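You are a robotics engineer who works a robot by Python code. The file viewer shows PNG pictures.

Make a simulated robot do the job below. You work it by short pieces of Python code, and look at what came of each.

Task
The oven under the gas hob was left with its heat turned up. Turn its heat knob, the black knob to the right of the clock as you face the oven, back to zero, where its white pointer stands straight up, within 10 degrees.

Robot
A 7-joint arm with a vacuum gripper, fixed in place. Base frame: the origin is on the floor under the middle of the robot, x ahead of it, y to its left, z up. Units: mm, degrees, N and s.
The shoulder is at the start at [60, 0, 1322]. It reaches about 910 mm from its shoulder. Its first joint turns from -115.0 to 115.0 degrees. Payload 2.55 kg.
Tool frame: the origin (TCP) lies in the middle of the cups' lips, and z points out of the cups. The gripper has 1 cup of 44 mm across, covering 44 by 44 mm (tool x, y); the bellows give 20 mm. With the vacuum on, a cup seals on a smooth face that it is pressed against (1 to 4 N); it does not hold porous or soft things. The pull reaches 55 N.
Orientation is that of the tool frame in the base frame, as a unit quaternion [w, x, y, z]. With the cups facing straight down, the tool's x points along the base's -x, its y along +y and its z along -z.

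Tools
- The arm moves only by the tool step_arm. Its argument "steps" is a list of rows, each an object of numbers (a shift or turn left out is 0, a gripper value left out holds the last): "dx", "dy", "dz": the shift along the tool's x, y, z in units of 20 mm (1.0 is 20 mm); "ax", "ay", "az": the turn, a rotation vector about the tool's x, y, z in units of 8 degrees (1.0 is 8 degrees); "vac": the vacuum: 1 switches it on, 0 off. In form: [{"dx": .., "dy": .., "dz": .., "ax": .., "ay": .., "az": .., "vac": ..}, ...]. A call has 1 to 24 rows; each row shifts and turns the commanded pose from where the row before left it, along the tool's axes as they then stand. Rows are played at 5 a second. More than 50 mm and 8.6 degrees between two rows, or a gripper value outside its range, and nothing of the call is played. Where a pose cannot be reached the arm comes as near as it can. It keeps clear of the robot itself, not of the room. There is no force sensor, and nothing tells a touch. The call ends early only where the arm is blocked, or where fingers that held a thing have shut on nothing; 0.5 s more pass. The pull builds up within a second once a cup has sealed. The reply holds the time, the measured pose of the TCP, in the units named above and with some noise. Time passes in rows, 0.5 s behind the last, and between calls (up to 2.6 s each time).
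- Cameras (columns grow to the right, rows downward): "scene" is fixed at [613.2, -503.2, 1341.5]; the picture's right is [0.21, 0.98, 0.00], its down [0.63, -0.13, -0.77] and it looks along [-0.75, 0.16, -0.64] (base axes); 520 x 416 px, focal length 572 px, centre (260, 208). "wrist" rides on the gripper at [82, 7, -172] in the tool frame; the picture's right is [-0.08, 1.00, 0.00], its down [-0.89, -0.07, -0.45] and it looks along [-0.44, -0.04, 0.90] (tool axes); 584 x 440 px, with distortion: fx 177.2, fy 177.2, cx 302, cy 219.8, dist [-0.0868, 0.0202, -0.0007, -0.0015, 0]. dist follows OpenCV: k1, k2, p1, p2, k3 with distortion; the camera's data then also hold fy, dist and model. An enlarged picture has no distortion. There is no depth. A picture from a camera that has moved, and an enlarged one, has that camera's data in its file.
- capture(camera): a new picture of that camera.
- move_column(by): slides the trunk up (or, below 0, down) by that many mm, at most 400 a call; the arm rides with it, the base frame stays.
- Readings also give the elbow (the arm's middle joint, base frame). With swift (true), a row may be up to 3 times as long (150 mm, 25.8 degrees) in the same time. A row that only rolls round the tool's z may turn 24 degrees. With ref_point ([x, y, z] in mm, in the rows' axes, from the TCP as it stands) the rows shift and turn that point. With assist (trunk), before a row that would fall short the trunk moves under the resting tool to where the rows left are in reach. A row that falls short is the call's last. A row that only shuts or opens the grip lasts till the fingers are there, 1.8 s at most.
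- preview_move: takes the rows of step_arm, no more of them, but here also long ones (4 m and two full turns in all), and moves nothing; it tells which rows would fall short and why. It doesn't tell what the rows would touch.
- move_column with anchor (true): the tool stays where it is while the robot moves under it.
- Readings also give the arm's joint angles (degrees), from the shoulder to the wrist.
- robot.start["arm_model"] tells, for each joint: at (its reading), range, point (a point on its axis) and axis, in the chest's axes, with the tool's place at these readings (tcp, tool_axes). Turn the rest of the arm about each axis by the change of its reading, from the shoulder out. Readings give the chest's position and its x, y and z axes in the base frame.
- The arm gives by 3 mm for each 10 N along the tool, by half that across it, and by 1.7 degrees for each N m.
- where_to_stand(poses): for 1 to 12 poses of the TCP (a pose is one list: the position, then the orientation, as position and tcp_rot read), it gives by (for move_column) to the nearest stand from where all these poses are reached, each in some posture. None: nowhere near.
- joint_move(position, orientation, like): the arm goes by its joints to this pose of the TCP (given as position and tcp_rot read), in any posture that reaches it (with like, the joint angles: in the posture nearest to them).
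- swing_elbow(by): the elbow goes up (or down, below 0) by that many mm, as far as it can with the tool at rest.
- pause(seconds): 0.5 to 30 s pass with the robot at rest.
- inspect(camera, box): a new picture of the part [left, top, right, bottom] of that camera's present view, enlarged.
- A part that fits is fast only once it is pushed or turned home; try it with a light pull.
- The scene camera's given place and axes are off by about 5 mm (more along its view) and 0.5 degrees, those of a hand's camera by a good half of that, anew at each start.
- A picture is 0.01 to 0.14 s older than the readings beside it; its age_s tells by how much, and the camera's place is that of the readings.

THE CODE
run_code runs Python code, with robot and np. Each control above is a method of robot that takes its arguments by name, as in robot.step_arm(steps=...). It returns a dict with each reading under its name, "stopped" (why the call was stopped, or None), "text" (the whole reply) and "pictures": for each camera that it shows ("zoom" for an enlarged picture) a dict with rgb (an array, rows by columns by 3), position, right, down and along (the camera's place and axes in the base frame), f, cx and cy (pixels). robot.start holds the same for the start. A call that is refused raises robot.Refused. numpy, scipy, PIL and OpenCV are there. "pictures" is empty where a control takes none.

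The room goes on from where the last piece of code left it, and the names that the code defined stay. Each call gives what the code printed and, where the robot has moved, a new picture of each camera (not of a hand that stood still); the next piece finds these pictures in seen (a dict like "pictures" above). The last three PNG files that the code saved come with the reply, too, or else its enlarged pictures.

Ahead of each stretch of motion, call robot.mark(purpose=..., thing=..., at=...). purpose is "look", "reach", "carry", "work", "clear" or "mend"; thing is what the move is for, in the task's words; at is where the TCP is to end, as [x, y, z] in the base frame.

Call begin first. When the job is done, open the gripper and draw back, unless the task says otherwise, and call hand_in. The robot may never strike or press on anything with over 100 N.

Request:
begin()

```text
The code runs in /workdir/runs/start0.
t: 0.0
position: [195.3, -430.3, 953.5]
tcp_rot: [-0.001, -0.001, 1.0, -0.001]
joint angles: [77.0, 42.0, 16.4, 93.2, 3.2, 28.0, -79.9]
elbow: [120.8, -245.9, 1491.0]
trunk travel left (down, up): [-874.0, 116.0]
chest position: [42.5, -2.5, 1324.5]
chest axes: [[0.9995, 0.0003, -0.0309], [-0.0003, 1.0, 0.0011], [0.0309, -0.0011, 0.9995]]
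at 0 s; pictures: scene, wrist
```

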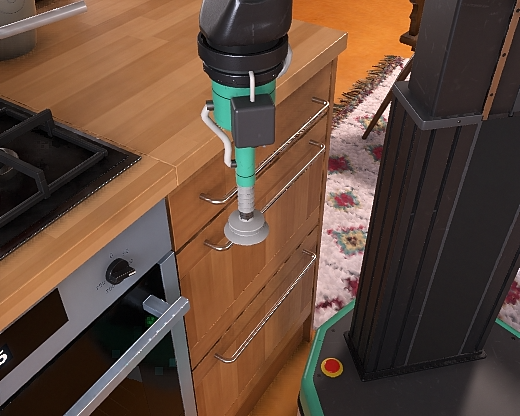

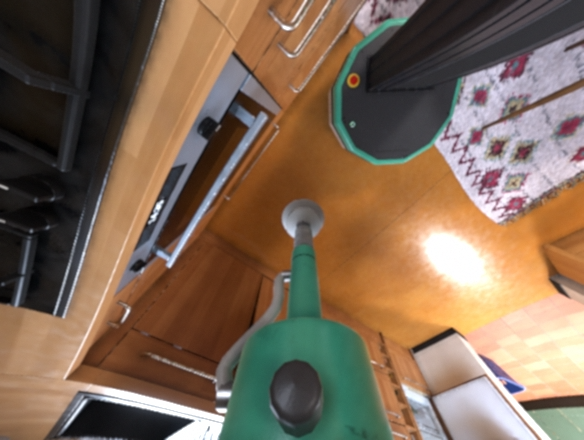

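```python
from PIL import Image
print(robot.start.keys())
for k,v in robot.start.items():
    if k not in('pictures',): print(k, v)
for c,p in robot.start['pictures'].items():
    print(c,{k:v for k,v in p.items() if k!='rgb'})
r1=robot.inspect(camera='scene',box=[80,235,160,305])
z1=r1['pictures']['zoom']; print({k:v for k,v in z1.items() if k!='rgb'}, z1['rgb'].shape)
r2=robot.inspect(camera='wrist',box=[170,95,250,160])
z2=r2['pictures']['zoom']; print({k:v for k,v in z2.items() if k!='rgb'}, z2['rgb'].shape)
r3=robot.inspect(camera='wrist',box=[100,40,300,300])
z3=r3['pictures']['zoom']; print({k:v for k,v in z3.items() if k!='rgb'}, z3['rgb'].shape)
```

```text
dict_keys(['stopped', 'text', 't', 'position', 'tcp_rot', 'joint angles', 'elbow', 'trunk travel left (down, up)', 'chest position', 'chest axes', 'pictures', 'arm_model'])
stopped None
text t: 0.0
position: [195.3, -430.3, 953.5]
tcp_rot: [-0.001, -0.001, 1.0, -0.001]
joint angles: [77.0, 42.0, 16.4, 93.2, 3.2, 28.0, -79.9]
elbow: [120.8, -245.9, 1491.0]
trunk travel left (down, up): [-874.0, 116.0]
chest position: [42.5, -2.5, 1324.5]
chest axes: [[0.9995, 0.0003, -0.0309], [-0.0003, 1.0, 0.0011], [0.0309, -0.0011, 0.9995]]
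t 0.0
position [195.3, -430.3, 953.5]
tcp_rot [-0.001, -0.001, 1.0, -0.001]
joint angles [77.0, 42.0, 16.4, 93.2, 3.2, 28.0, -79.9]
elbow [120.8, -245.9, 1491.0]
trunk travel left (down, up) [-874.0, 116.0]
chest position [42.5, -2.5, 1324.5]
chest axes [[0.9995, 0.0003, -0.0309], [-0.0003, 1.0, 0.0011], [0.0309, -0.0011, 0.9995]]
arm_model {'at': [77.02, 41.96, 16.38, 93.2, 3.2, 27.96, -79.92], 'range': [[-112.0, 112.0], [-18.0, 155.0], [-26.0, 95.0], [2.0, 147.0], [-164.0, 164.0], [-115.0, 55.0], [-172.0, 172.0]], 'point': [[22.3, 1.4, -101.7], [19.2, 1.5, -1.8], [39.1, -100.6, 115.7], [71.7, -248.9, 168.8], [91.8, -326.6, 97.5], [120.7, -426.7, -90.6], [124.8, -427.0, -160.5]], 'axis': [[0.0309, -0.0011, -0.9995], [0.974, 0.2247, 0.0299], [0.974, 0.2247, 0.0299], [0.974, 0.2247, 0.0299], [0.1342, -0.4654, -0.8749], [0.9827, 0.1765, 0.0568], [0.0585, -0.0044, -0.9983]], 'slides': [False, False, False, False, False, False, False], 'tcp': [136.7, -427.9, -363.1], 'tool_axes': [[-0.9983, -0.0015, -0.0585], [-0.0012, 1.0, -0.0045], [0.0585, -0.0044, -0.9983]]}
scene {'position': array([ 613.2, -503.2, 1341.5]), 'right': array([0.2065, 0.9785, 0.    ]), 'down': array([ 0.6287, -0.1326, -0.7663]), 'along': array([-0.7498,  0.1582, -0.6425]), 'f': 571.5, 'cx': 260.0, 'cy': 208.0, 'age_s': 0.037}
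wrist {'position': array([ 114.6, -423.2, 1125.3]), 'right': array([ 0.0774,  0.997 , -0.0019]), 'down': array([ 0.8937, -0.0686,  0.4434]), 'along': array([ 0.4419, -0.036 , -0.8964]), 'f': 177.2, 'cx': 302.0, 'cy': 219.8, 'fy': 177.2, 'dist': array([-0.0868,  0.0202, -0.0007, -0.0015,  0.    ]), 'model': 'radial', 'age_s': 0.04}
{'position': array([ 613.2, -503.2, 1341.5]), 'right': array([0.2065, 0.9785, 0.    ]), 'down': array([ 0.6287, -0.1326, -0.7663]), 'along': array([-0.7498,  0.1582, -0.6425]), 'f': 3396.2, 'cx': 1092.0, 'cy': -160.5, 'age_s': 0.037} (416, 520, 3)
{'position': array([ 114.6, -423.2, 1125.3]), 'right': array([ 0.0774,  0.997 , -0.0019]), 'down': array([ 0.8937, -0.0686,  0.4434]), 'along': array([ 0.4419, -0.036 , -0.8964]), 'f': 1065.3, 'cx': 877.3, 'cy': 807.6, 'age_s': 0.04} (443, 584, 3)
{'position': array([ 114.6, -423.2, 1125.3]), 'right': array([ 0.0774,  0.997 , -0.0019]), 'down': array([ 0.8937, -0.0686,  0.4434]), 'along': array([ 0.4419, -0.036 , -0.8964]), 'f': 276.0, 'cx': 465.3, 'cy': 305.3, 'age_s': 0.04} (443, 584, 3)
at 0 s; pictures: 002_zoom.png, 003_zoom.png, 004_zoom.png
```

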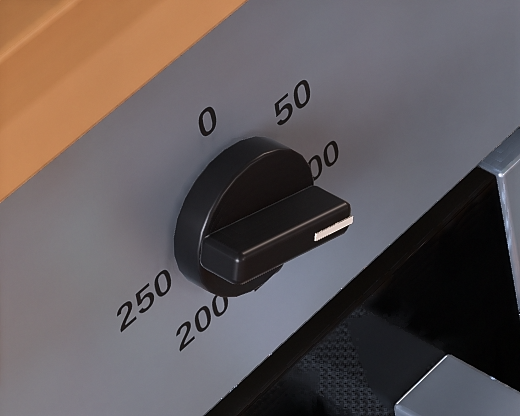

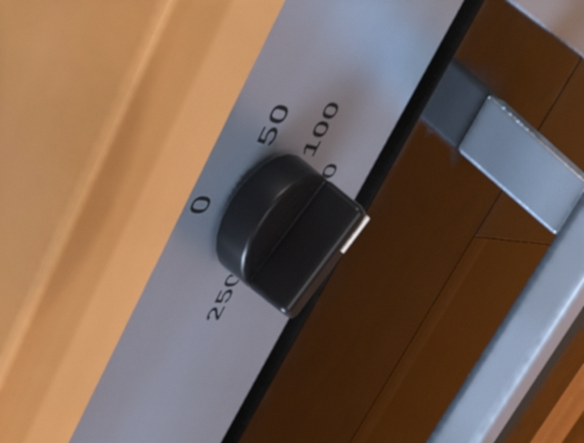

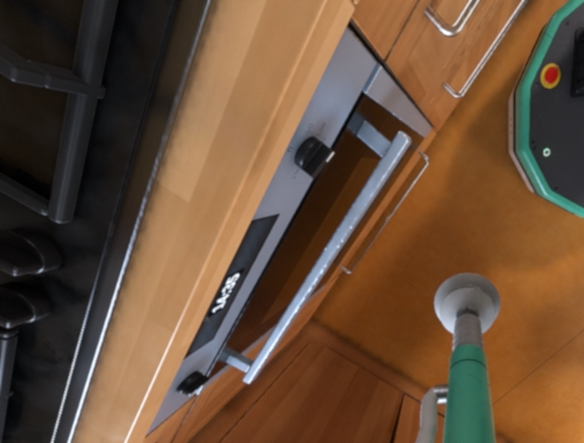

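```python
np.set_printoptions(precision=2,suppress=True)
def ray(c,u,v):
    d=np.array(c['along'])+np.array(c['right'])*(u-c['cx'])/c['f']+np.array(c['down'])*(v-c['cy'])/c['f']
    return np.array(c['position'],float),d/np.linalg.norm(d)
def tri(*rs):
    A=np.zeros((3,3));b=np.zeros(3)
    for o,d in rs:
        M=np.eye(3)-np.outer(d,d);A+=M;b+=M@o
    p=np.linalg.solve(A,b)
    return p,[round(float(np.linalg.norm(np.cross(p-o,d))),2) for o,d in rs]
def proj(c,p):
    q=np.array(p)-c['position'];z=q@c['along']
    return np.array([c['cx']+c['f']*(q@c['right'])/z,c['cy']+c['f']*(q@c['down'])/z]).T
pts={'ptr_out':((352,220),(367,217)),'ptr_in':((315,237),(343,251)),'0':((207,122),(201,205)),'50':((293,102),(273,124)),'last0of100':((331,154),(328,111)),'2of250':((126,317),(216,314)),'barcornerL':((241,255),(288,316)),'post':((448,355),(491,96))}
for k,(a,b) in pts.items(): print(k,*tri(ray(z1,*a),ray(z2,*b)))
za=robot.inspect(camera='scene',box=[0,150,270,416])['pictures']['zoom']
zb=robot.inspect(camera='scene',box=[190,150,310,260])['pictures']['zoom']
zc=robot.inspect(camera='wrist',box=[262,185,342,265])['pictures']['zoom']
for z in (za,zb,zc): print(z['f'],z['cx'],z['cy'])
```

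```text
ptr_out [  89.74 -553.2   814.75] [0.58, 0.58]
ptr_in [  96.9  -560.38  818.32] [0.91, 0.91]
0 [  86.71 -577.98  845.79] [1.01, 1.01]
50 [  70.85 -562.04  833.3 ] [0.82, 0.82]
last0of100 [  66.24 -557.15  812.26] [0.51, 0.51]
2of250 [ 108.6  -599.77  815.09] [0.88, 0.88]
barcornerL [ 110.62 -573.79  829.92] [1.24, 1.24]
post [  53.43 -540.92  728.62] [0.67, 0.67]
893.7 406.6 90.7
2161.2 297.8 219.3
971.3 291.7 192.0
at 0 s; pictures: 005_zoom.png, 006_zoom.png, 007_zoom.png
```

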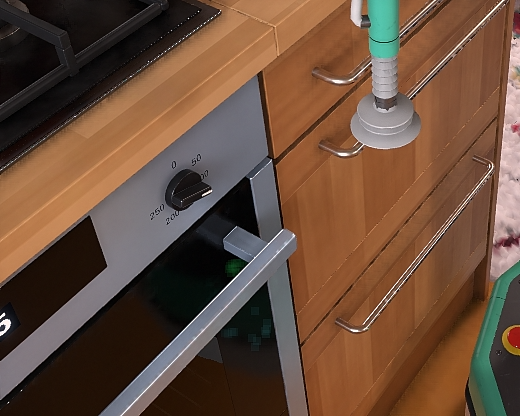

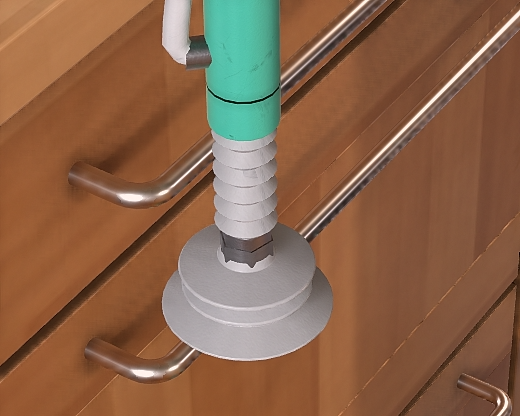

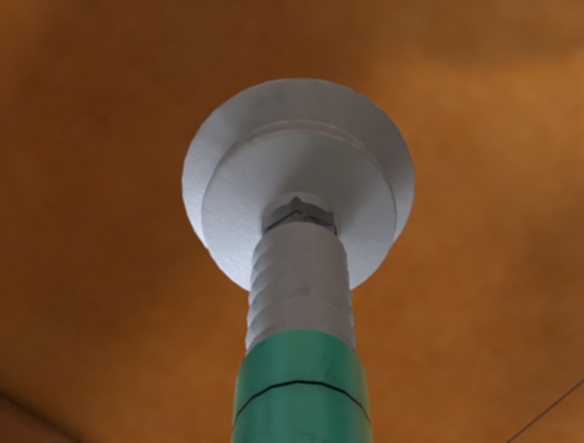

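```python
import cv2
def crop(z,box,s,name,gamma=0.6,pts=None,lines=None):
    im=z['rgb'].astype(float)
    im=(255*(im/255)**gamma).astype(np.uint8)
    l,t,r,b=box
    im=cv2.resize(im[t:b,l:r],None,fx=s,fy=s,interpolation=cv2.INTER_CUBIC)
    im=np.ascontiguousarray(im)
    for x in range((l//20+1)*20,r,20):
        cv2.line(im,(int((x-l)*s),0),(int((x-l)*s),8),(255,255,0),1);cv2.putText(im,str(x),(int((x-l)*s)-12,20),0,0.35,(255,255,0),1)
    for y in range((t//20+1)*20,b,20):
        cv2.line(im,(0,int((y-t)*s)),(8,int((y-t)*s)),(255,255,0),1);cv2.putText(im,str(y),(10,int((y-t)*s)+4),0,0.35,(255,255,0),1)
    if lines is not None:
        for L in lines:
            q=((np.array(L)-[l,t])*s*16).round().astype(np.int32)
            cv2.polylines(im,[q],False,(0,255,0),1,cv2.LINE_AA,4)
    Image.fromarray(im).save(name)
crop(z1,(150,110,380,320),4,'a.png')
crop(z2,(185,130,400,335),4,'b.png')
crop(zb,(140,190,360,380),4,'c.png',gamma=1)
```

```text
at 0 s; pictures: a.png, b.png, c.png
```

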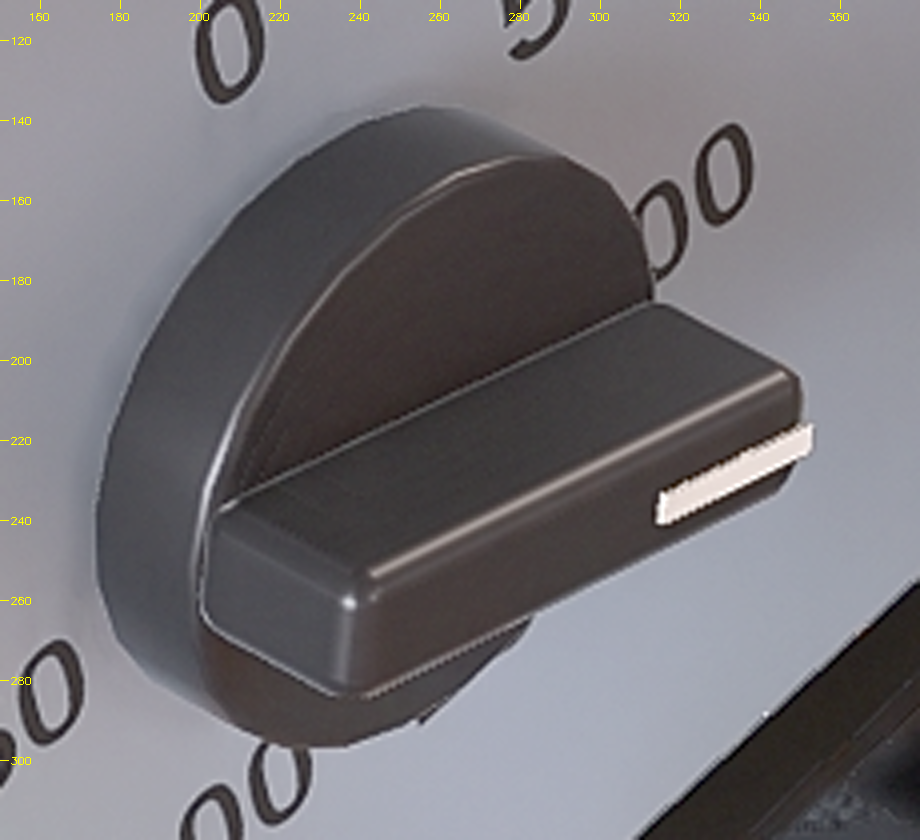

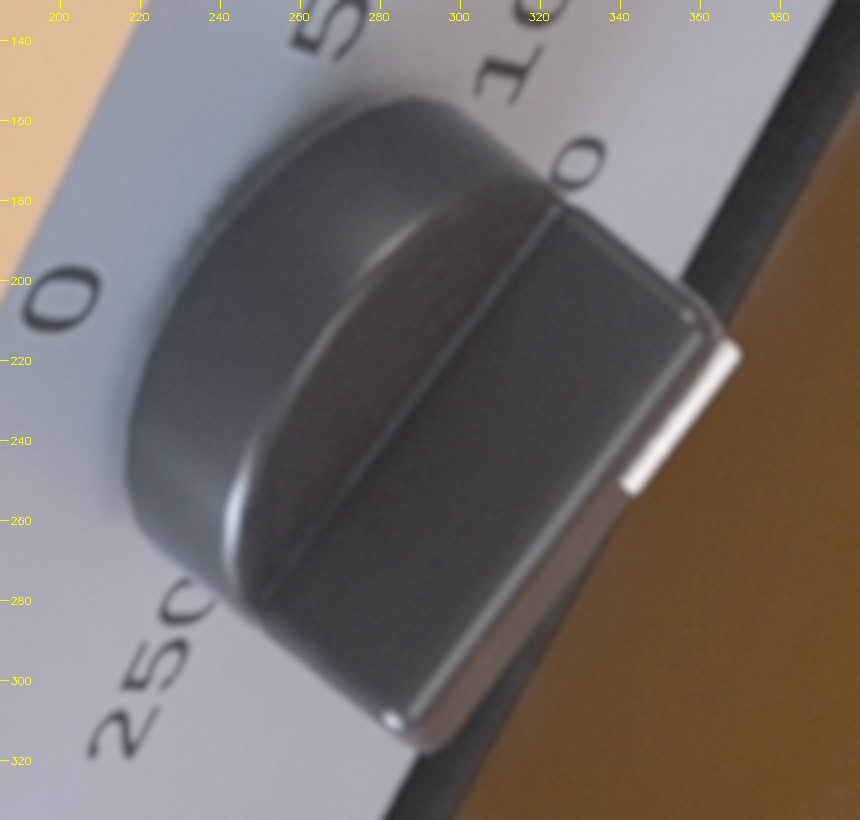

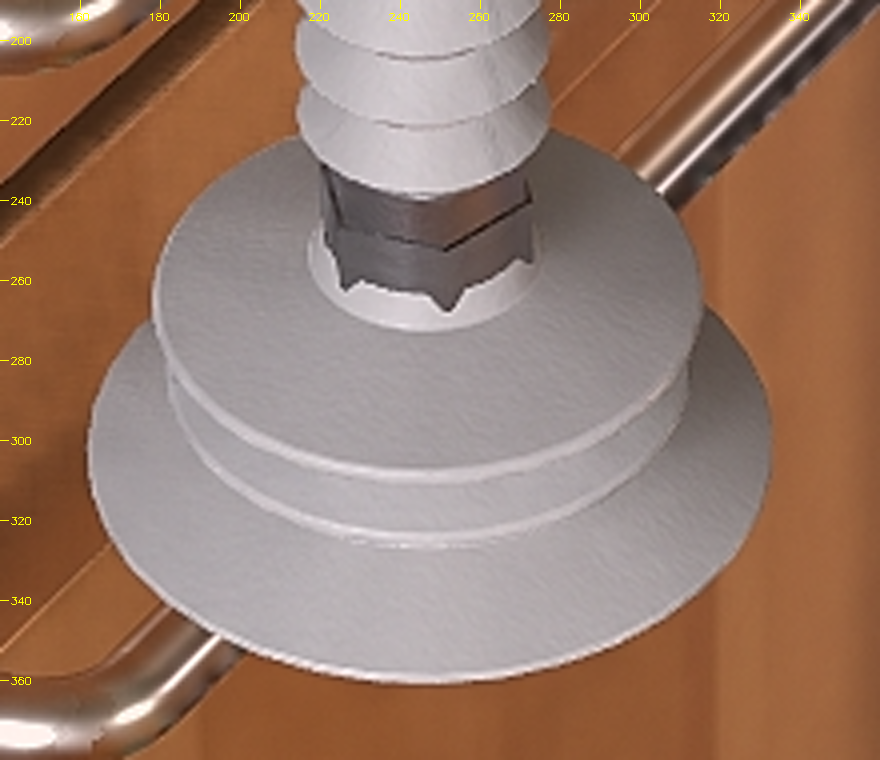

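```python
from scipy.optimize import least_squares
from scipy.spatial.transform import Rotation as Rot
from scipy.ndimage import map_coordinates, gaussian_filter
def Rq(q): return Rot.from_quat([q[1],q[2],q[3],q[0]]).as_matrix()
def qR(R):
    q=Rot.from_matrix(R).as_quat(); return [float(q[3]),float(q[0]),float(q[1]),float(q[2])]
P0=np.array(robot.start['position']);R0=Rq(robot.start['tcp_rot'])
def hit(c,uv,p0,n):
    o,d=ray(c,*uv); return o+d*((p0-o)@n)/(d@n)
# cup lip in scene zoom
lip=np.array([(88,455),(100,380),(135,330),(110,545),(170,610),(250,655),(340,678),(430,684),(520,675),(620,645),(700,596),(755,525),(772,440),(755,370),(715,315)])/4+[140,190]
f=lambda x:[np.linalg.norm(hit(zb,u,x,np.array([0,0,1.]))-x)-22 for u in lip]
s=least_squares(f,P0);print('cup by scene',s.x,P0,np.round(s.fun,2))
f=lambda x:[np.linalg.norm(hit(zb,u,P0,np.array([0,0,1.]))[:2]-x[:2])-x[2] for u in lip]
s=least_squares(f,[*P0[:2],22]);print('cup by scene fixed z',s.x)
lipw=[(182,185),(192,138),(225,100),(260,84),(300,78),(345,88),(385,115),(408,152),(415,187),(408,222),(190,222)]
f=lambda x:[np.linalg.norm(hit(zc,u,P0,np.array([0,0,1.]))[:2]-x[:2])-x[2] for u in lipw]
s=least_squares(f,[*P0[:2],22]);print('cup by wrist fixed z',s.x,np.round(s.fun,2))
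def edge(z,a,b,w=4,N=60):
    g=gaussian_filter(z['rgb'].astype(float),(0.8,0.8,0));a=np.array(a,float);b=np.array(b,float)
    t=(b-a)/np.linalg.norm(b-a);nn=np.array([-t[1],t[0]]);out=[]
    ss=np.arange(-w,w+.01,.1)
    for k in np.linspace(0,1,N):
        p=a+(b-a)*k;q=p+ss[:,None]*nn
        v=np.stack([map_coordinates(g[...,c],[q[:,1]-.5,q[:,0]-.5],order=3,prefilter=False) for c in range(3)],1)
        out.append(q[np.argmax(np.linalg.norm(np.gradient(v,axis=0),axis=1))])
    out=np.array(out)
    vx,vy,x0,y0=cv2.fitLine(out.astype(np.float32),cv2.DIST_HUBER,0,.01,.01).ravel()
    d=np.array([vx,vy]);m=np.array([x0,y0])
    return m+d*((a-m)@d),m+d*((b-m)@d),np.median(np.abs((out-m)@[-vy,vx]))
up=np.array([0,0,1.])
def yaw(z,a,b):
    a,b,e=edge(z,a,b);nn=np.cross(ray(z,*a)[1],ray(z,*b)[1]);d=np.cross(nn,up);return np.degrees(np.arctan2(d[1],d[0]))%180,e
print('counter/panel scene',yaw(za,(5,272),(252,79)))
print('panel bottom scene',yaw(za,(5,399),(245,180)))
print('counter/panel wrist',yaw(z3,(345,33),(152,426)))
print('panel bottom wrist',yaw(z3,(374,70),(215,362)))
```

```text
cup by scene [ 211.71 -431.6   972.56] [ 195.3 -430.3  953.5] [-0.33  0.11  0.14 -0.05  0.03  0.13  0.01 -0.06 -0.03  0.09  0.13 -0.06
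 -0.21 -0.03  0.12]
cup by scene fixed z [ 190.97 -427.9    23.14]
cup by wrist fixed z [ 198.74 -428.84   22.97] [-0.17  0.12  0.25  0.04  0.1  -0.12 -0.21 -0.24  0.09  0.3  -0.15]
counter/panel scene (np.float64(135.30288357191796), np.float64(0.1505601874379438))
panel bottom scene (np.float64(135.36333782741514), np.float64(0.0754677427712478))
counter/panel wrist (np.float64(135.20601202564973), np.float64(0.07683260495321184))
panel bottom wrist (np.float64(135.07268768781984), np.float64(0.14521793191784507))
at 0 s; pictures: none, as the robot has not moved
```

```python
ya=np.radians(135.2); r_=np.array([np.cos(ya),np.sin(ya),0]); n_=np.cross(r_,up); print(r_,n_)
B=np.stack([r_,up,n_],1)  # panel frame: right, up, out
def A(p): return np.array(p)/4+[150,110]
def Bb(p): return np.array(p)/4+[185,130]
pts={'ptr_out':(A((812,438)),Bb((737,348))),'ptr_in':(A((664,507)),Bb((630,490))),'0':((207.5,122),Bb((61,298))),'0of100':(A((723,174)),(330,109)),'0of50':((302,95),(277,113)),'0of250':(A((52,689)),Bb((193,603))),
'barbaseL':(A((222,508)),Bb((258,605))),'barbaseR':(A((652,301)),Bb((562,203)))}
T={k:tri(ray(z1,*a),ray(z2,*b)) for k,(a,b) in pts.items()}
O=T['0'][0]
for k,(p,e) in T.items(): print(k,p,(p-O)@B,e)
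base1=A([(430,106),(380,110),(300,150),(215,232),(160,310),(120,400),(98,500),(100,590),(118,645)])
top1=A([(540,155),(465,172),(400,213),(345,265),(285,342),(225,450),(200,540),(200,640),(228,720),(290,745),(345,745),(410,722),(610,190),(645,250)])
base2=Bb([(410,97),(365,103),(290,150),(225,212),(170,300),(135,400),(126,460)])
top2=Bb([(415,224),(360,275),(300,350),(250,460),(232,530)])
def circ(z,uvs,c,R): return [np.linalg.norm(hit(z,u,c,n_)-c)-R for u in uvs]
def res(x):
    K=x[:3];R,h1,h2,ang,ri,ro,hw=x[3:10];K2=K+x[10]*np.cross(ray(z1,260,220)[1],ray(z2,290,230)[1])
    e=np.sin(ang)*r_+np.cos(ang)*up;t=np.cos(ang)*r_-np.sin(ang)*up
    o=circ(z1,base1,K,R)+circ(z1,top1,K+h1*n_,R)+circ(z2,base2,K2,R)+[.5*v for v in circ(z2,top2,K2+h1*n_,R)]
    for z,k,i,sc in((z1,K,0,.22),(z2,K2,1,.33)):
        o+=list(sc*(proj(z,k+h2*n_+ro*e)-pts['ptr_out'][i]))+list(sc*(proj(z,k+h2*n_+ri*e)-pts['ptr_in'][i]))
        for nm in('barbaseL','barbaseR'): o.append(.5*((hit(z,pts[nm][i],k+h1*n_,n_)-k)@t+hw))
    return o
s=least_squares(res,[87,-578,819,18,8,20,1.9,6,18,5,0]);print(s.x,np.degrees(s.x[6]),np.std(s.fun))
K=s.x[:3].copy()
print('label 0',(O-K)@B)
for k,(a,b) in {'door top right front':((271,158),(384,68)),'door top right back':((266,156),(379,63)),'handle end top':((284,229),(401,130)),'handle end front':((296,237),(411,138)),'post back':((236,226),(353,113)),'panel top right':((258,75),(348,27))}.items():
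    p,e=tri(ray(za,*a),ray(z3,*b));print(k,(p-K)@B,e)
zd=robot.inspect(camera='scene',box=[130,140,220,270])['pictures']['zoom']
ze=robot.inspect(camera='wrist',box=[190,0,290,130])['pictures']['zoom']
```

```text
[-0.71  0.7   0.  ] [ 0.7   0.71 -0.  ]
ptr_out [  89.72 -552.82  814.71] [ 15.54 -31.09  20.02] [0.76, 0.76]
ptr_in [  97.3  -560.24  818.85] [  4.94 -26.95  20.1 ] [0.78, 0.78]
0 [  86.64 -577.98  845.8 ] [0. 0. 0.] [0.89, 0.89]
0of100 [  65.69 -557.02  811.7 ] [ 29.64 -34.1    0.1 ] [0.76, 0.76]
0of50 [  68.87 -560.26  833.23] [ 25.1  -12.57   0.05] [0.65, 0.65]
0of250 [ 101.26 -592.05  816.03] [-20.29 -29.77   0.31] [0.95, 0.95]
barbaseL [ 102.21 -581.36  828.32] [-13.43 -17.49   8.57] [0.95, 0.95]
barbaseR [  81.29 -560.26  818.07] [ 16.29 -27.73   8.8 ] [0.97, 0.97]
[  86.79 -577.86  820.48   16.78    7.24   19.02    1.92    4.89   16.19
    2.27   -2.52] 109.73218409275573 0.2384997811655388
label 0 [ 0.02 25.32 -0.19]
door top right front [103.85 -49.41   5.31] [2.67, 2.67]
door top right back [104.02 -50.34  -0.94] [2.6, 2.6]
handle end top [ 69.87 -91.05  40.91] [0.87, 0.87]
handle end front [ 70.57 -94.3   54.17] [1.22, 1.22]
post back [ 49.72 -94.41  -7.21] [5.81, 5.81]
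panel top right [101.81  48.88   6.6 ] [3.82, 3.82]
at 0 s; pictures: 008_zoom.png, 009_zoom.png
```

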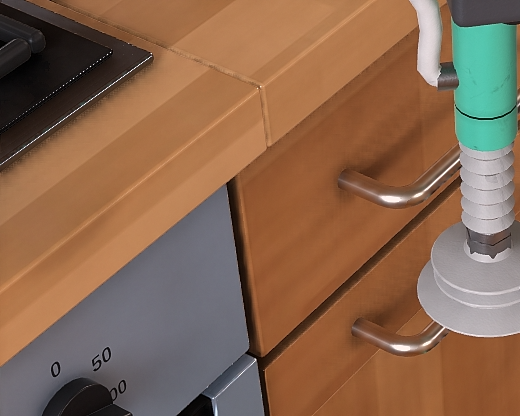

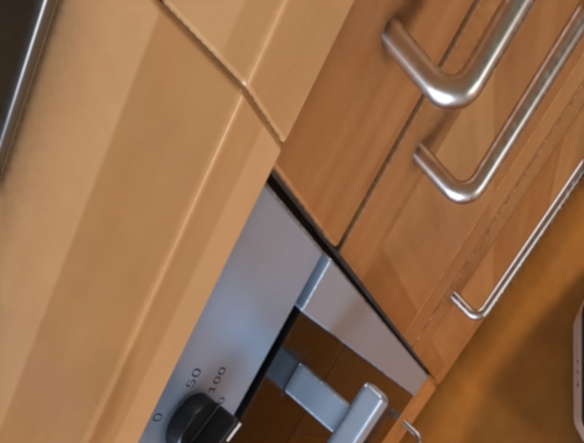

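```python
for k,(a,b) in {'counter top edge':((261,86),(243,87)),'counter low edge':((268,146),(281,145)),'door corner front':((257,358),(331,259)),'door corner back':((246,353),(324,254)),'door inner front':((212,399),(302,309))}.items():
    p,e=tri(ray(zd,*a),ray(ze,*b));print(k,(p-K)@B,e)
# bar outline on its top plane
ang=s.x[6];e_=np.sin(ang)*r_+np.cos(ang)*up;t_=np.cos(ang)*r_-np.sin(ang)*up
for nm,uv,h in(('baseL',(222,508),7.3),('baseR',(652,301),7.3),('baseL2',(205,612),7.3),('topL',(375,575),18.5),('topR',(783,374),18.5),('lowL',(372,695),18.5),('lowR',(775,497),18.5)):
    p=hit(z1,A(uv),K+h*n_,n_)-K;print(nm,round(p@e_,1),round(p@t_,1))
AM=robot.start['arm_model']
def fk(q,rd=robot.start):
    Rm=np.eye(3);tv=np.zeros(3);P=[]
    for i in range(7):
        a=np.array(AM['axis'][i]);a=a/np.linalg.norm(a);p=np.array(AM['point'][i])
        P.append(Rm@p+tv)
        Ri=Rot.from_rotvec(a*np.radians(q[i]-AM['at'][i])).as_matrix()
        tv=tv+Rm@(p-Ri@p);Rm=Rm@Ri
    C=np.array(rd['chest axes']).T;c=np.array(rd['chest position'])
    return C@(Rm@np.array(AM['tcp'])+tv)+c,C@Rm@np.array(AM['tool_axes']).T,np.array(P)@C.T+c
print(fk(AM['at']))
def Rtool(roll):  # roll: where tool x points, clockwise from up, facing the oven
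    a=np.radians(roll);x=np.sin(a)*r_+np.cos(a)*up;z=-n_;return np.stack([x,np.cross(z,x),z],1)
lo,hi=np.array(AM['range']).T
def ik(p,R,q0):
    def f(q):
        pp,RR,_=fk(q);return np.r_[pp-p,300*Rot.from_matrix(R.T@RR).as_rotvec(),.02*(q-q0)]
    s=least_squares(f,np.clip(q0,lo+.1,hi-.1),bounds=(lo,hi));return s.x,np.linalg.norm(s.fun[:6])
def rows(P,R,poses):
    out=[]
    for p,Rn in poses:
        d=R.T@(p-P)/20;a=np.degrees(Rot.from_matrix(R.T@Rn).as_rotvec())/8
        out.append(dict(zip(('dx','dy','dz','ax','ay','az'),map(float,np.r_[d,a]))));P,R=p,Rn
    return out
def line(P,R,p,Rn,N,ease=True):
    rv=Rot.from_matrix(R.T@Rn).as_rotvec();o=[]
    for i in range(1,N+1):
        u=i/N
        if ease:u=.5*u+.5*(3*u*u-2*u**3)
        o.append((P+(p-P)*u,R@Rot.from_rotvec(rv*u).as_matrix()))
    return o
pre=K+B@[2,-36,50];print('start',(P0-K)@B,'pre',pre)
for roll in(45,20,0,-30):
    print('roll',roll,ik(pre,Rtool(roll),np.array(AM['at'])),ik(pre,Rtool(roll),np.array([60,60,16,80,-80,-80,0.])),ik(pre,Rtool(roll),np.array([60,60,16,80,80,-80,-150.])),sep='\n   ')
    print(robot.preview_move(steps=rows(P0,R0,line(P0,R0,pre,Rtool(roll),18)))['text'])
```

```text
counter top edge [113.9   96.68  16.25] [0.82, 0.82]
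counter low edge [113.51  67.21  16.53] [0.74, 0.74]
door corner front [104.49 -52.05   3.24] [0.6, 0.6]
door corner back [103.41 -50.59  -0.97] [1.43, 1.43]
door inner front [ 75.74 -54.48   1.61] [0.89, 0.89]
baseL -15.4 -2.9
baseR 16.3 -3.0
baseL2 -15.9 3.2
topL -16.0 -4.3
topR 14.1 -4.5
lowL -15.4 3.2
lowR 14.6 3.3
(array([ 168.04, -429.96,  956.89]), array([[-1.  , -0.  ,  0.03],
       [-0.  ,  1.  , -0.  ],
       [-0.03, -0.  , -1.  ]]), array([[  61.65,   -0.98, 1222.16],
       [  61.63,   -0.99, 1322.11],
       [  85.19, -103.22, 1438.82],
       [ 119.45, -251.56, 1490.73],
       [ 137.36, -329.18, 1418.76],
       [ 160.47, -429.06, 1229.75],
       [ 162.41, -429.29, 1159.75]]))
start [ 26.98 133.02 181.17] pre [ 120.6  -540.97  784.48]
roll
   45
   (array([  66.16,  155.  ,  -21.35,    2.  , -105.04,   55.  ,    2.43]), np.float64(123.54129614794472))
   (array([  54.49,  141.42,  -12.83,   19.34,   81.23,  -80.09, -166.62]), np.float64(37.912929681941826))
   (array([  54.49,  141.43,  -12.82,   19.31,   81.23,  -80.09, -166.64]), np.float64(37.912879684324466))
would fall short: row 12, 13, 14, 15, 16, 17, 18 (row 12: joint 6 at its end (1 is at the shoulder); short by 14.0 mm and 7.0 degrees; the last pose is in reach with the trunk moved by -150.0 mm; with assist the robot looks for a place from which the rows are in reach)
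roll
   20
   (array([  66.16,  155.  ,  -21.35,    2.  , -105.04,   55.  ,  -22.57]), np.float64(123.54211239476817))
   (array([  66.16,  155.  ,  -21.35,    2.  , -105.05,   55.  ,  -22.57]), np.float64(123.54210970460606))
   (array([  55.1 ,  128.92,  -12.83,   47.4 ,   75.93,  -81.47, -172.  ]), np.float64(57.46015949341754))
would fall short: row 11, 12, 13, 14, 15, 16, 17, 18 (row 11: joint 6 at its end (1 is at the shoulder); short by 10.0 mm and 4.0 degrees; the last pose is in reach with the trunk moved by -150.0 mm; with assist the robot looks for a place from which the rows are in reach)
roll
   0
   (array([  66.16,  155.  ,  -21.35,    2.  , -105.04,   55.  ,  -42.57]), np.float64(123.54267441341264))
   (array([  66.16,  155.  ,  -21.35,    2.  , -105.05,   55.  ,  -42.56]), np.float64(123.5426740841327))
   (array([  56.15,  120.58,  -12.83,   68.94,   69.19,  -82.59, -172.  ]), np.float64(104.51925264638115))
would fall short: row 11, 12, 13, 14, 15, 16, 17, 18 (row 11: joint 6 at its end (1 is at the shoulder); short by 14.0 mm and 6.0 degrees; the last pose is in reach with the trunk moved by -150.0 mm; with assist the robot looks for a place from which the rows are in reach)
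roll
   -30
   (array([  66.16,  155.  ,  -21.35,    2.  , -105.04,   55.  ,  -72.57]), np.float64(123.54321673006025))
   (array([  66.16,  155.  ,  -21.35,    2.  , -105.05,   55.  ,  -72.56]), np.float64(123.54321640814774))
   (array([  55.49,  113.61,  -12.83,   92.02,   62.71,  -85.59, -172.  ]), np.float64(199.02168689400625))
would fall short: row 9, 10, 11, 12, 13, 14, 15, 16, 17, 18 (row 9: joint 6 at its end (1 is at the shoulder); short by 7.0 mm and 3.0 degrees; the last pose is in reach with the trunk moved by -150.0 mm; with assist the robot looks for a place from which the rows are in reach)
at 0 s; pictures: scene, wrist
```

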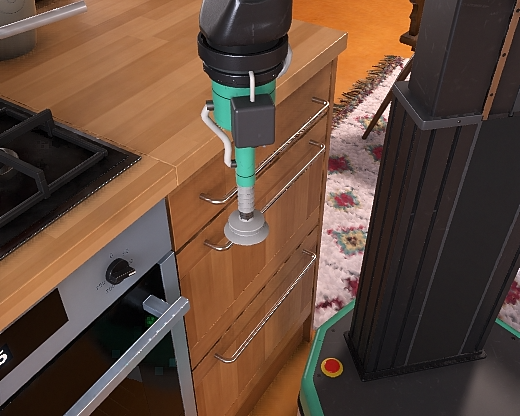

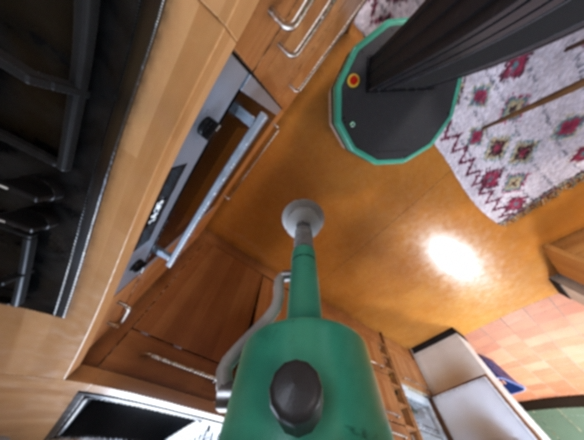

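```python
def cupxy(a,rc=12.5,off=26.3):
    a=np.radians(a);return rc*np.array([np.sin(a),np.cos(a)])+off*np.array([np.cos(a),-np.sin(a)])
for roll in(60,90):
    poses=[list(map(float,K+B@[*cupxy(a),13]))+qR(Rtool(roll)) for a in(120,80,40,0)]+[list(map(float,K+B@[2,-36,60]))+qR(Rtool(roll))]
    print(robot.where_to_stand(poses=poses)['text'])
q0=np.array(AM['at']);dM=P0-fk(q0)[0]
for dz in(-150,-200,-250,-300):
  for roll in(60,):
    for g in([55,90,16,70,80,-80,-150.],):
        q,e=ik(K+B@[2,-36,60]-[0,0,dz],Rtool(roll),np.array(g))
        print(dz,roll,q,round(e,1))
        for u in np.linspace(0,1,9):
            p,R,Pj=fk(q0+(q-q0)*u);print('    ',(p+[0,0,dz]-K)@B,(Pj[5]+[0,0,dz]-K)@B)
```

```text
by: -300.0
by: -300.0
-150 60 [  52.72   96.6    10.1    55.55   82.47  -87.6  -137.59] 0.0
     [ 46.56 -13.6  162.2 ] [ 52.57 259.26 157.5 ]
     [-33.91 -39.09 152.5 ] [ 30.54 225.45 171.86]
     [-96.96 -54.06 134.04] [ 12.19 189.92 189.47]
     [-137.64  -61.39  109.31] [ -1.98 153.07 209.87]
     [-153.21  -63.45   82.6 ] [-11.51 115.32 232.52]
     [-143.46  -61.68   59.3 ] [-16.05  77.09 256.84]
     [-110.83  -56.63   44.9 ] [-15.37  38.83 282.15]
     [-60.13 -48.17  44.11] [ -9.35   1.   307.76]
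     [  2. -36.  60.] [  2.04 -35.98 332.96]
-200 60 [  52.72   84.75   13.21   66.41   82.39  -87.88 -135.49] 0.0
     [ 46.56 -63.6  162.2 ] [ 52.57 209.26 157.5 ]
     [-28.89 -84.16 155.25] [ 34.6  180.65 174.13]
     [-87.87 -93.94 138.36] [ 19.45 151.03 193.03]
     [-125.72  -95.82  114.14] [  7.42 120.6  213.87]
     [-139.96  -92.06   87.09] [ -1.19  89.58 236.29]
     [-130.62  -83.97   62.84] [ -6.17  58.19 259.86]
     [-100.27  -71.98   47.18] [ -7.35  26.64 284.14]
     [-53.83 -56.    45.1 ] [ -4.63  -4.82 308.67]
     [  2. -36.  60.] [  2.03 -35.99 332.96]
-250 60 [  52.72   74.63   14.57   75.55   82.38  -87.93 -135.11] 0.0
     [  46.56 -113.6   162.2 ] [ 52.57 159.26 157.5 ]
     [ -25.78 -128.86  156.97] [ 37.54 136.   175.77]
     [ -82.29 -132.93  141.07] [ 24.69 112.21 195.6 ]
     [-118.46 -128.77  117.19] [ 14.22  88.   216.77]
     [-131.96 -118.71   89.95] [  6.28  63.46 239.01]
     [-122.9  -104.08   65.13] [  1.    38.68 262.05]
     [-93.94 -85.4   48.69] [ -1.5   13.78 285.6 ]
     [-50.07 -62.68  45.78] [ -1.17 -11.14 309.34]
     [  2. -36.  60.] [  2.03 -35.99 332.96]
-300 60 [  52.72   65.61   14.71   83.44   82.41  -87.8  -136.1 ] 0.0
     [  46.56 -163.6   162.2 ] [ 52.57 109.26 157.5 ]
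     [ -24.11 -173.15  157.93] [ 39.66  91.58 176.95]
     [ -79.38 -170.99  142.57] [ 28.47  73.69 197.45]
     [-114.78 -160.23  118.88] [ 19.09  55.63 218.85]
     [-127.99 -143.39   91.56] [ 11.63  37.43 240.97]
     [-119.16 -122.06   66.46] [  6.15  19.13 263.63]
     [-90.96 -96.95  49.6 ] [  2.7    0.76 286.64]
     [-48.34 -68.22  46.22] [  1.32 -17.62 309.82]
     [  2. -36.  60.] [  2.03 -35.99 332.96]
at 0 s; pictures: scene, wrist
```

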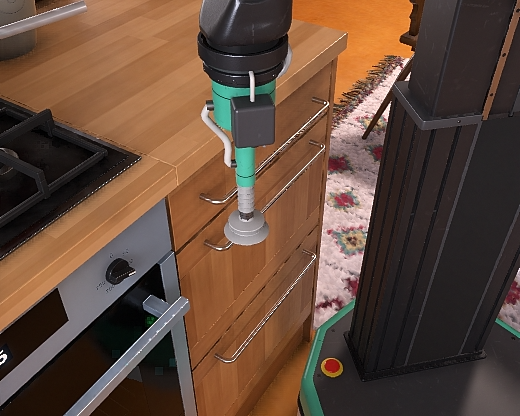

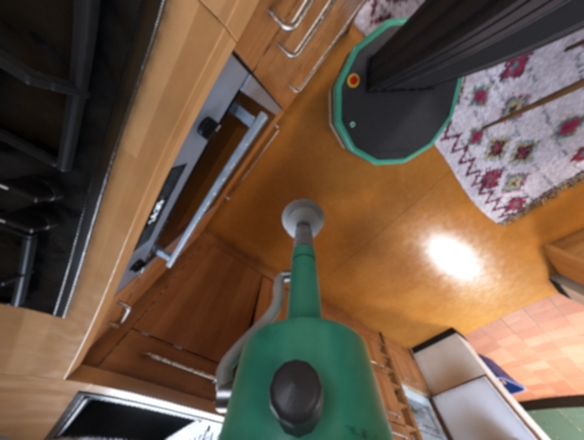

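```python
dz=-190
for so in(110,130):
    tgt=K+B@[0,-34,so]
    q,e=ik(tgt-[0,0,dz],Rtool(60),np.array([50,84,14,68,80,-85,-136.]))
    print(so,q,round(e,1))
    for u in np.linspace(0,1,9):
        p,R,Pj=fk(q0+(q-q0)*u);print('    ',(p+[0,0,dz]-K)@B,'cam',(p+R@[82,7,-172]+[0,0,dz]-K)@B)
for a in(120,80,40,0): print(a,cupxy(a),ik(K+B@[*cupxy(a),13]-[0,0,dz],Rtool(60),q))
# reach test as if the trunk were lower
for d in(190,230):
    poses=[list(map(float,K+B@[*cupxy(a),13]+[0,0,d]))+qR(Rtool(60)) for a in(120,80,40,0)]+[list(map(float,tgt+[0,0,d]))+qR(Rtool(60))]
    print(d,[robot.where_to_stand(poses=[p])['text'] for p in poses])
```

```text
110 [  45.98   86.23   13.1    65.2    88.88  -89.69 -135.46] 0.0
     [ 46.56 -53.6  162.2 ] cam [113.34 116.05 106.35]
     [-33.91 -74.76 161.78] cam [ 68.26  80.52 119.27]
     [-96.57 -85.06 151.73] cam [ 32.68  53.58 131.01]
     [-136.58  -87.79  134.32] cam [ 10.05  33.83 142.56]
     [-151.42  -85.33  113.87] cam [  1.91  19.82 156.19]
     [-141.2   -78.87   95.94] cam [  7.64  10.44 174.85]
     [-108.75  -68.46   86.29] cam [ 24.6    4.81 201.21]
     [-59.32 -53.62  89.87] cam [ 48.56   2.06 236.91]
     [  0. -34. 110.] cam [ 74.52   0.94 282.  ]
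130 [  43.28   86.24   13.09   65.19   91.49  -90.41 -135.47] 0.0
     [ 46.56 -53.6  162.2 ] cam [113.34 116.05 106.35]
     [-35.81 -74.62 164.47] cam [ 66.71  80.35 121.7 ]
     [-99.82 -84.71 157.21] cam [ 29.99  53.35 136.07]
     [-140.56  -87.34  142.55] cam [  6.7   33.54 150.32]
     [-155.49  -84.98  124.76] cam [ -1.57  19.47 166.66]
     [-144.81  -78.75  109.35] cam [  4.52  10.03 187.94]
     [-111.42  -68.58  102.08] cam [ 22.25   4.41 216.8 ]
     [-60.72 -53.82 107.86] cam [ 47.29   1.8  254.83]
     [  0. -34. 130.] cam [ 74.52   0.94 302.  ]
120 [ -2.32 -29.03] (array([  58.72,   87.19,   11.62,   62.9 ,   76.78,  -85.68, -137.79]), np.float64(0.002051310698348281))
80 [ 16.88 -23.73] (array([  59.35,   83.55,   13.96,   67.94,   75.92,  -86.39, -134.11]), np.float64(0.0028352209924169297))
40 [28.18 -7.33] (array([  59.74,   78.88,   15.61,   73.2 ,   75.4 ,  -86.85, -131.91]), np.float64(0.003992057659202134))
0 [26.3 12.5] (array([  59.68,   75.16,   15.85,   76.4 ,   75.49,  -86.8 , -132.19]), np.float64(0.004602833368811527))
190 ['by: -100.0', 'by: -100.0', 'by: -100.0', 'by: 0.0', 'by: -100.0']
230 ['by: -100.0', 'by: -100.0', 'by: 0.0', 'by: 0.0', 'by: -100.0']
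at 0 s; pictures: scene, wrist
```

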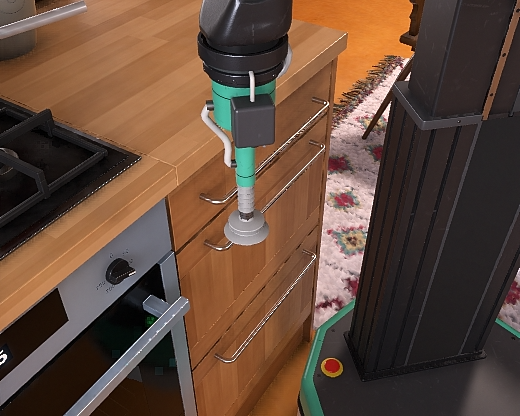

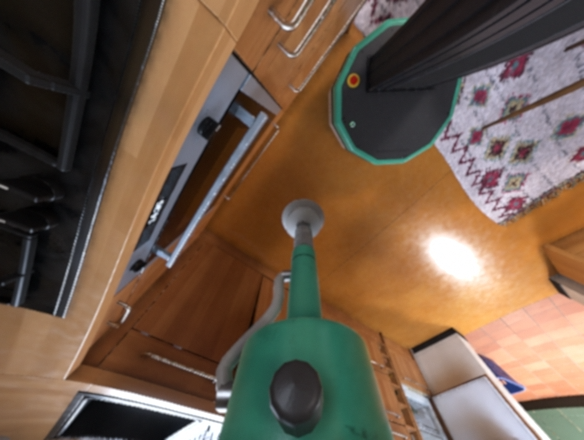

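```python
dz=-260
tgt=K+B@[0,-34,140];RT=Rtool(60)
q,e=ik(tgt-[0,0,dz],RT,np.array([45,73,15,77,90,-88,-136.]));print(q,e)
print(min(((fk(q0+(q-q0)*u)[0]-K)@n_) for u in np.linspace(0,1,21)))
robot.mark(purpose='reach',thing='heat knob of the oven',at=[float(v) for v in K+B@[0,-34,13]])
r=robot.move_column(by=dz);print(r['text'])
if r['stopped'] is None:
    r=robot.joint_move(position=[float(v) for v in tgt],orientation=qR(RT),like=[float(v) for v in q]);print(r['text'])
    print((np.array(r['position'])-K)@B)
```

```text
[  41.93   72.07   15.11   77.68   92.79  -90.76 -135.12] 0.0004204280727787309
110.8815532425777
t: 3.8
position: [196.6, -428.6, 696.1]
tcp_rot: [-0.002, -0.001, 1.0, -0.002]
joint angles: [75.8, 41.7, 17.1, 92.6, 2.8, 27.9, -78.3]
elbow: [120.4, -249.9, 1231.0]
trunk travel left (down, up): [-614.0, 376.0]
chest position: [32.9, -0.8, 1067.1]
chest axes: [[0.9995, 0.0001, -0.0308], [-0.0001, 1.0, 0.0011], [0.0308, -0.0011, 0.9995]]
t: 6.8
position: [123.2, -533.8, 687.8]
tcp_rot: [-0.225, 0.21, 0.842, -0.444]
joint angles: [61.6, 60.1, 19.0, 88.2, 76.4, -54.9, -115.5]
elbow: [203.7, -260.6, 1133.6]
trunk travel left (down, up): [-611.0, 379.0]
chest position: [32.3, -4.0, 1063.3]
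chest axes: [[0.9995, 0.001, -0.031], [-0.0008, 1.0, 0.0038], [0.031, -0.0037, 0.9995]]
stopped: the arm was blocked; the commanded pose is now the measured one
[   5.21 -132.68   56.92]
at 7 s; pictures: scene, wrist
```

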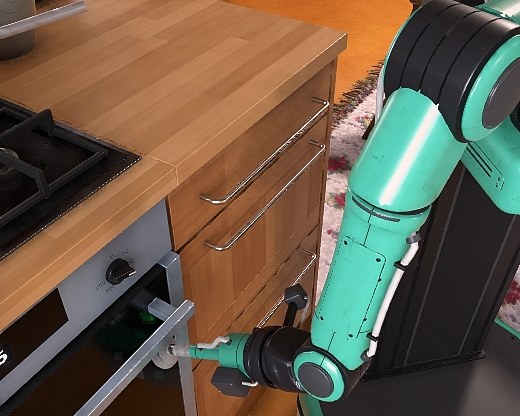

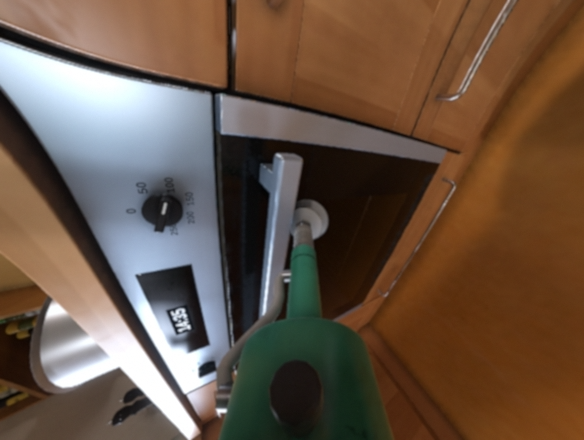

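```python
rb=r
za2=robot.inspect(camera='scene',box=[0,150,270,416])['pictures']['zoom']
zf=robot.inspect(camera='scene',box=[125,285,235,385])['pictures']['zoom']
rr=robot.inspect(camera='wrist',box=[240,140,360,290]);zg=rr['pictures']['zoom'];print(rr['text'])
P=np.array(rb['position']);R=Rq(rb['tcp_rot'])
print('tool axes in panel frame (cols x,y,z)\n',B.T@R)
th=np.radians(np.arange(0,360,30));print(((P+23*(np.cos(th)[:,None]*R[:,0]+np.sin(th)[:,None]*R[:,1]))-K)@B)
for z in(zf,zg):print({k:v for k,v in z.items() if k!='rgb'})
```

```text
2.88 times; it has an f, cx and cy of its own
tool axes in panel frame (cols x,y,z)
 [[ 0.96  0.26 -0.06]
 [ 0.19 -0.84 -0.5 ]
 [-0.18  0.48 -0.86]]
[[  27.4  -128.26   52.81]
 [  27.37 -138.53   58.83]
 [  21.4  -147.24   64.34]
 [  11.1  -152.04   67.86]
 [  -0.79 -151.66   68.46]
 [ -11.07 -146.19   65.96]
 [ -16.98 -137.11   61.03]
 [ -16.95 -126.84   55.01]
 [ -10.98 -118.13   49.5 ]
 [  -0.67 -113.33   45.98]
 [  11.21 -113.71   45.39]
 [  21.49 -119.18   47.89]]
{'position': array([ 613.2, -503.2, 1341.5]), 'right': array([0.21, 0.98, 0.  ]), 'down': array([ 0.63, -0.13, -0.77]), 'along': array([-0.75,  0.16, -0.64]), 'f': 2377.3, 'cx': 592.8, 'cy': -320.3, 'age_s': 0.029}
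{'position': array([ 153.4, -373. ,  784.9]), 'right': array([ 0.22,  0.47, -0.85]), 'down': array([ 0.96, -0.24,  0.11]), 'along': array([-0.15, -0.85, -0.51]), 'f': 509.7, 'cx': 297.4, 'cy': 235.7, 'age_s': 0.032}
at 7 s; pictures: 032_zoom.png, 033_zoom.png, 034_zoom.png
```

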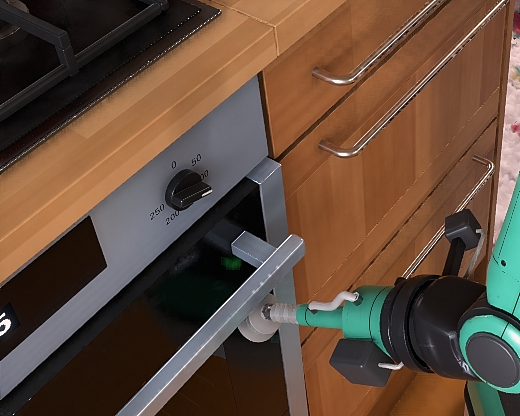

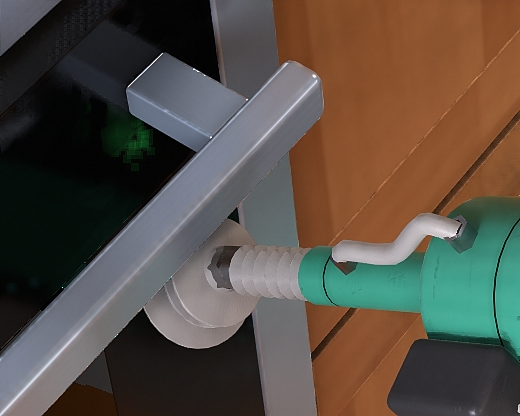

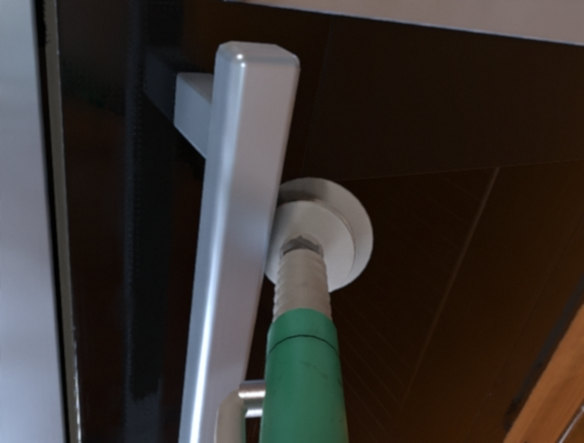

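```python
for k,(a,b) in {'top back':((289,61),(218,46)),'top front':((318,78),(240,57)),'bottom front':((324,112),(298,60)),'post at door':((164,53),(178,74))}.items():
    p,e=tri(ray(zf,*a),ray(zg,*b));print(k,(p-K)@B,e)
# door shift: same feature in first and present scene zoom, on the plane r=const
for nm,a,b,rr_ in(('door corner',(271,158),(281,165),104),('handle',(284,229),(292,235),70)):
    print(nm,(hit(za,a,K+rr_*r_,r_)-K)@B,(hit(za2,b,K+rr_*r_,r_)-K)@B)
zh=robot.inspect(camera='wrist',box=[120,170,205,245])['pictures']['zoom']
zd2=robot.inspect(camera='scene',box=[130,140,220,270])['pictures']['zoom']
print({k:v for k,v in zh.items() if k!='rgb'})
```

```text
top back [ 69.37 -94.93  49.35] [1.99, 1.99]
top front [ 69.54 -96.21  61.59] [2.1, 2.1]
bottom front [  70.02 -113.85   62.39] [2.17, 2.17]
post at door [ 50.55 -97.4    9.93] [2.06, 2.06]
door corner [104.   -50.61   1.65] [104.   -53.47  13.02]
handle [ 70.   -91.76  39.62] [ 70.   -94.33  48.51]
{'position': array([ 153.4, -373. ,  784.9]), 'right': array([ 0.22,  0.47, -0.85]), 'down': array([ 0.96, -0.24,  0.11]), 'along': array([-0.15, -0.85, -0.51]), 'f': 967.8, 'cx': 1099.6, 'cy': 292.9, 'age_s': 0.032}
at 7 s; pictures: 035_zoom.png, 036_zoom.png
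```

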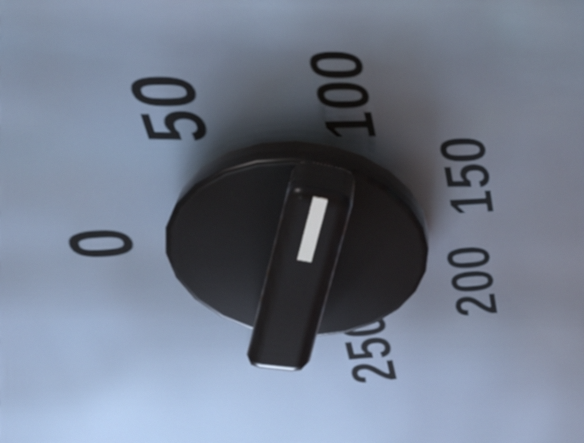

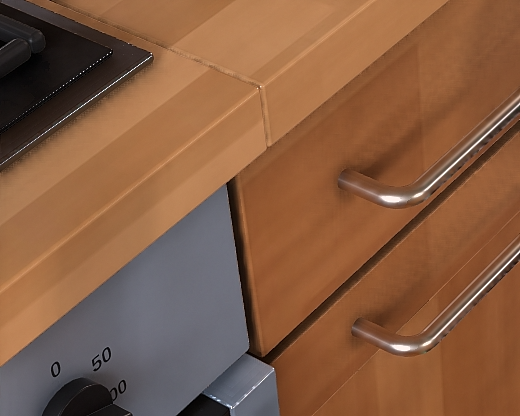

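```python
def slerp(Ra,Rb,u): return Ra@Rot.from_rotvec(Rot.from_matrix(Ra.T@Rb).as_rotvec()*u).as_matrix()
wp=[((5,-140,57),0),((5,-149,58),0),((5,-154,63),.03),((5,-155,73),.12),((5,-153,85),.25),((4,-147,95),.42),((3,-136,100),.6),((2,-123,100),.77),((1,-112,97),.91),((0,-105,92),1)]
poses=[(K+B@np.array(p),slerp(R,RT,u)) for p,u in wp]
st=rows(P,R,poses)
extra=[(K+B@np.array(p),RT) for p in((0,-70,85),(0,-40,60),(-3,-32,35),(-3,-32,13),(17,-24,13),(28,-7,13),(26,12,13))]
pv=robot.preview_move(steps=rows(P,R,poses+extra));print(pv['text'])
```

```text
every row is in reach
at 7 s; pictures: scene, wrist
```

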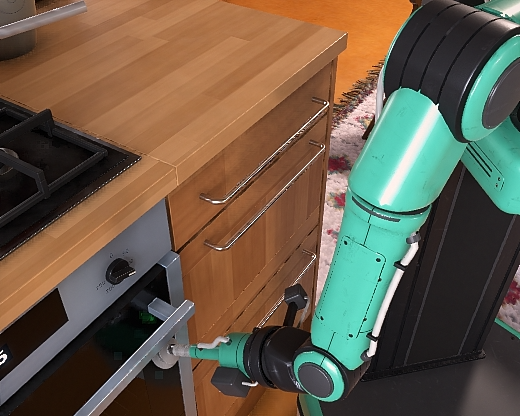

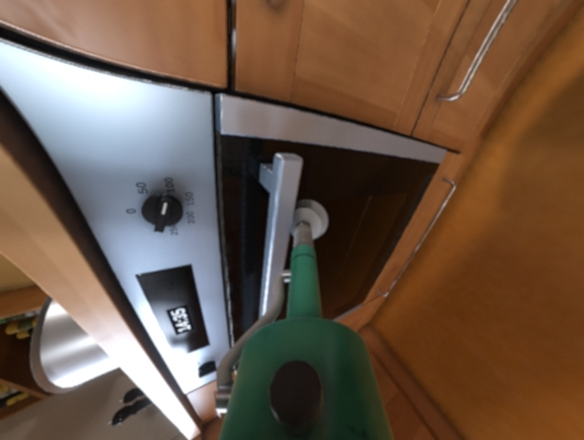

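```python
robot.mark(purpose='mend',thing='oven door handle',at=[float(v) for v in poses[-1][0]])
r=robot.step_arm(steps=st);print(r['text'])
Pc,Rc=poses[-1]
def state(r):
    P=np.array(r['position']);R=Rq(r['tcp_rot']);print('panel frame',(P-K)@B,'rot err',np.degrees(Rot.from_matrix(RT.T@R).as_rotvec()));return P,R
P,R=state(r)
za3=robot.inspect(camera='scene',box=[0,150,270,416])['pictures']['zoom']
zd3=robot.inspect(camera='scene',box=[130,140,220,270])['pictures']['zoom']
```

```text
t: 9.4
position: [150.8, -511.4, 719.1]
tcp_rot: [-0.43, 0.091, 0.7, -0.564]
joint angles: [50.6, 82.0, 15.1, 70.3, 84.6, -87.8, -131.1]
elbow: [255.1, -238.4, 1027.5]
joints allow a turn about the tool's z of: [320.0, -30.0]
trunk travel left (down, up): [-611.0, 379.0]
chest position: [33.7, -1.4, 1061.6]
chest axes: [[0.9995, 0.0002, -0.0313], [-0.0001, 1.0, 0.0009], [0.0313, -0.0009, 0.9995]]
panel frame [   1.41 -101.38   92.26] rot err [0.27 0.07 0.08]
at 9 s; pictures: scene, wrist, 040_zoom.png, 041_zoom.png
```

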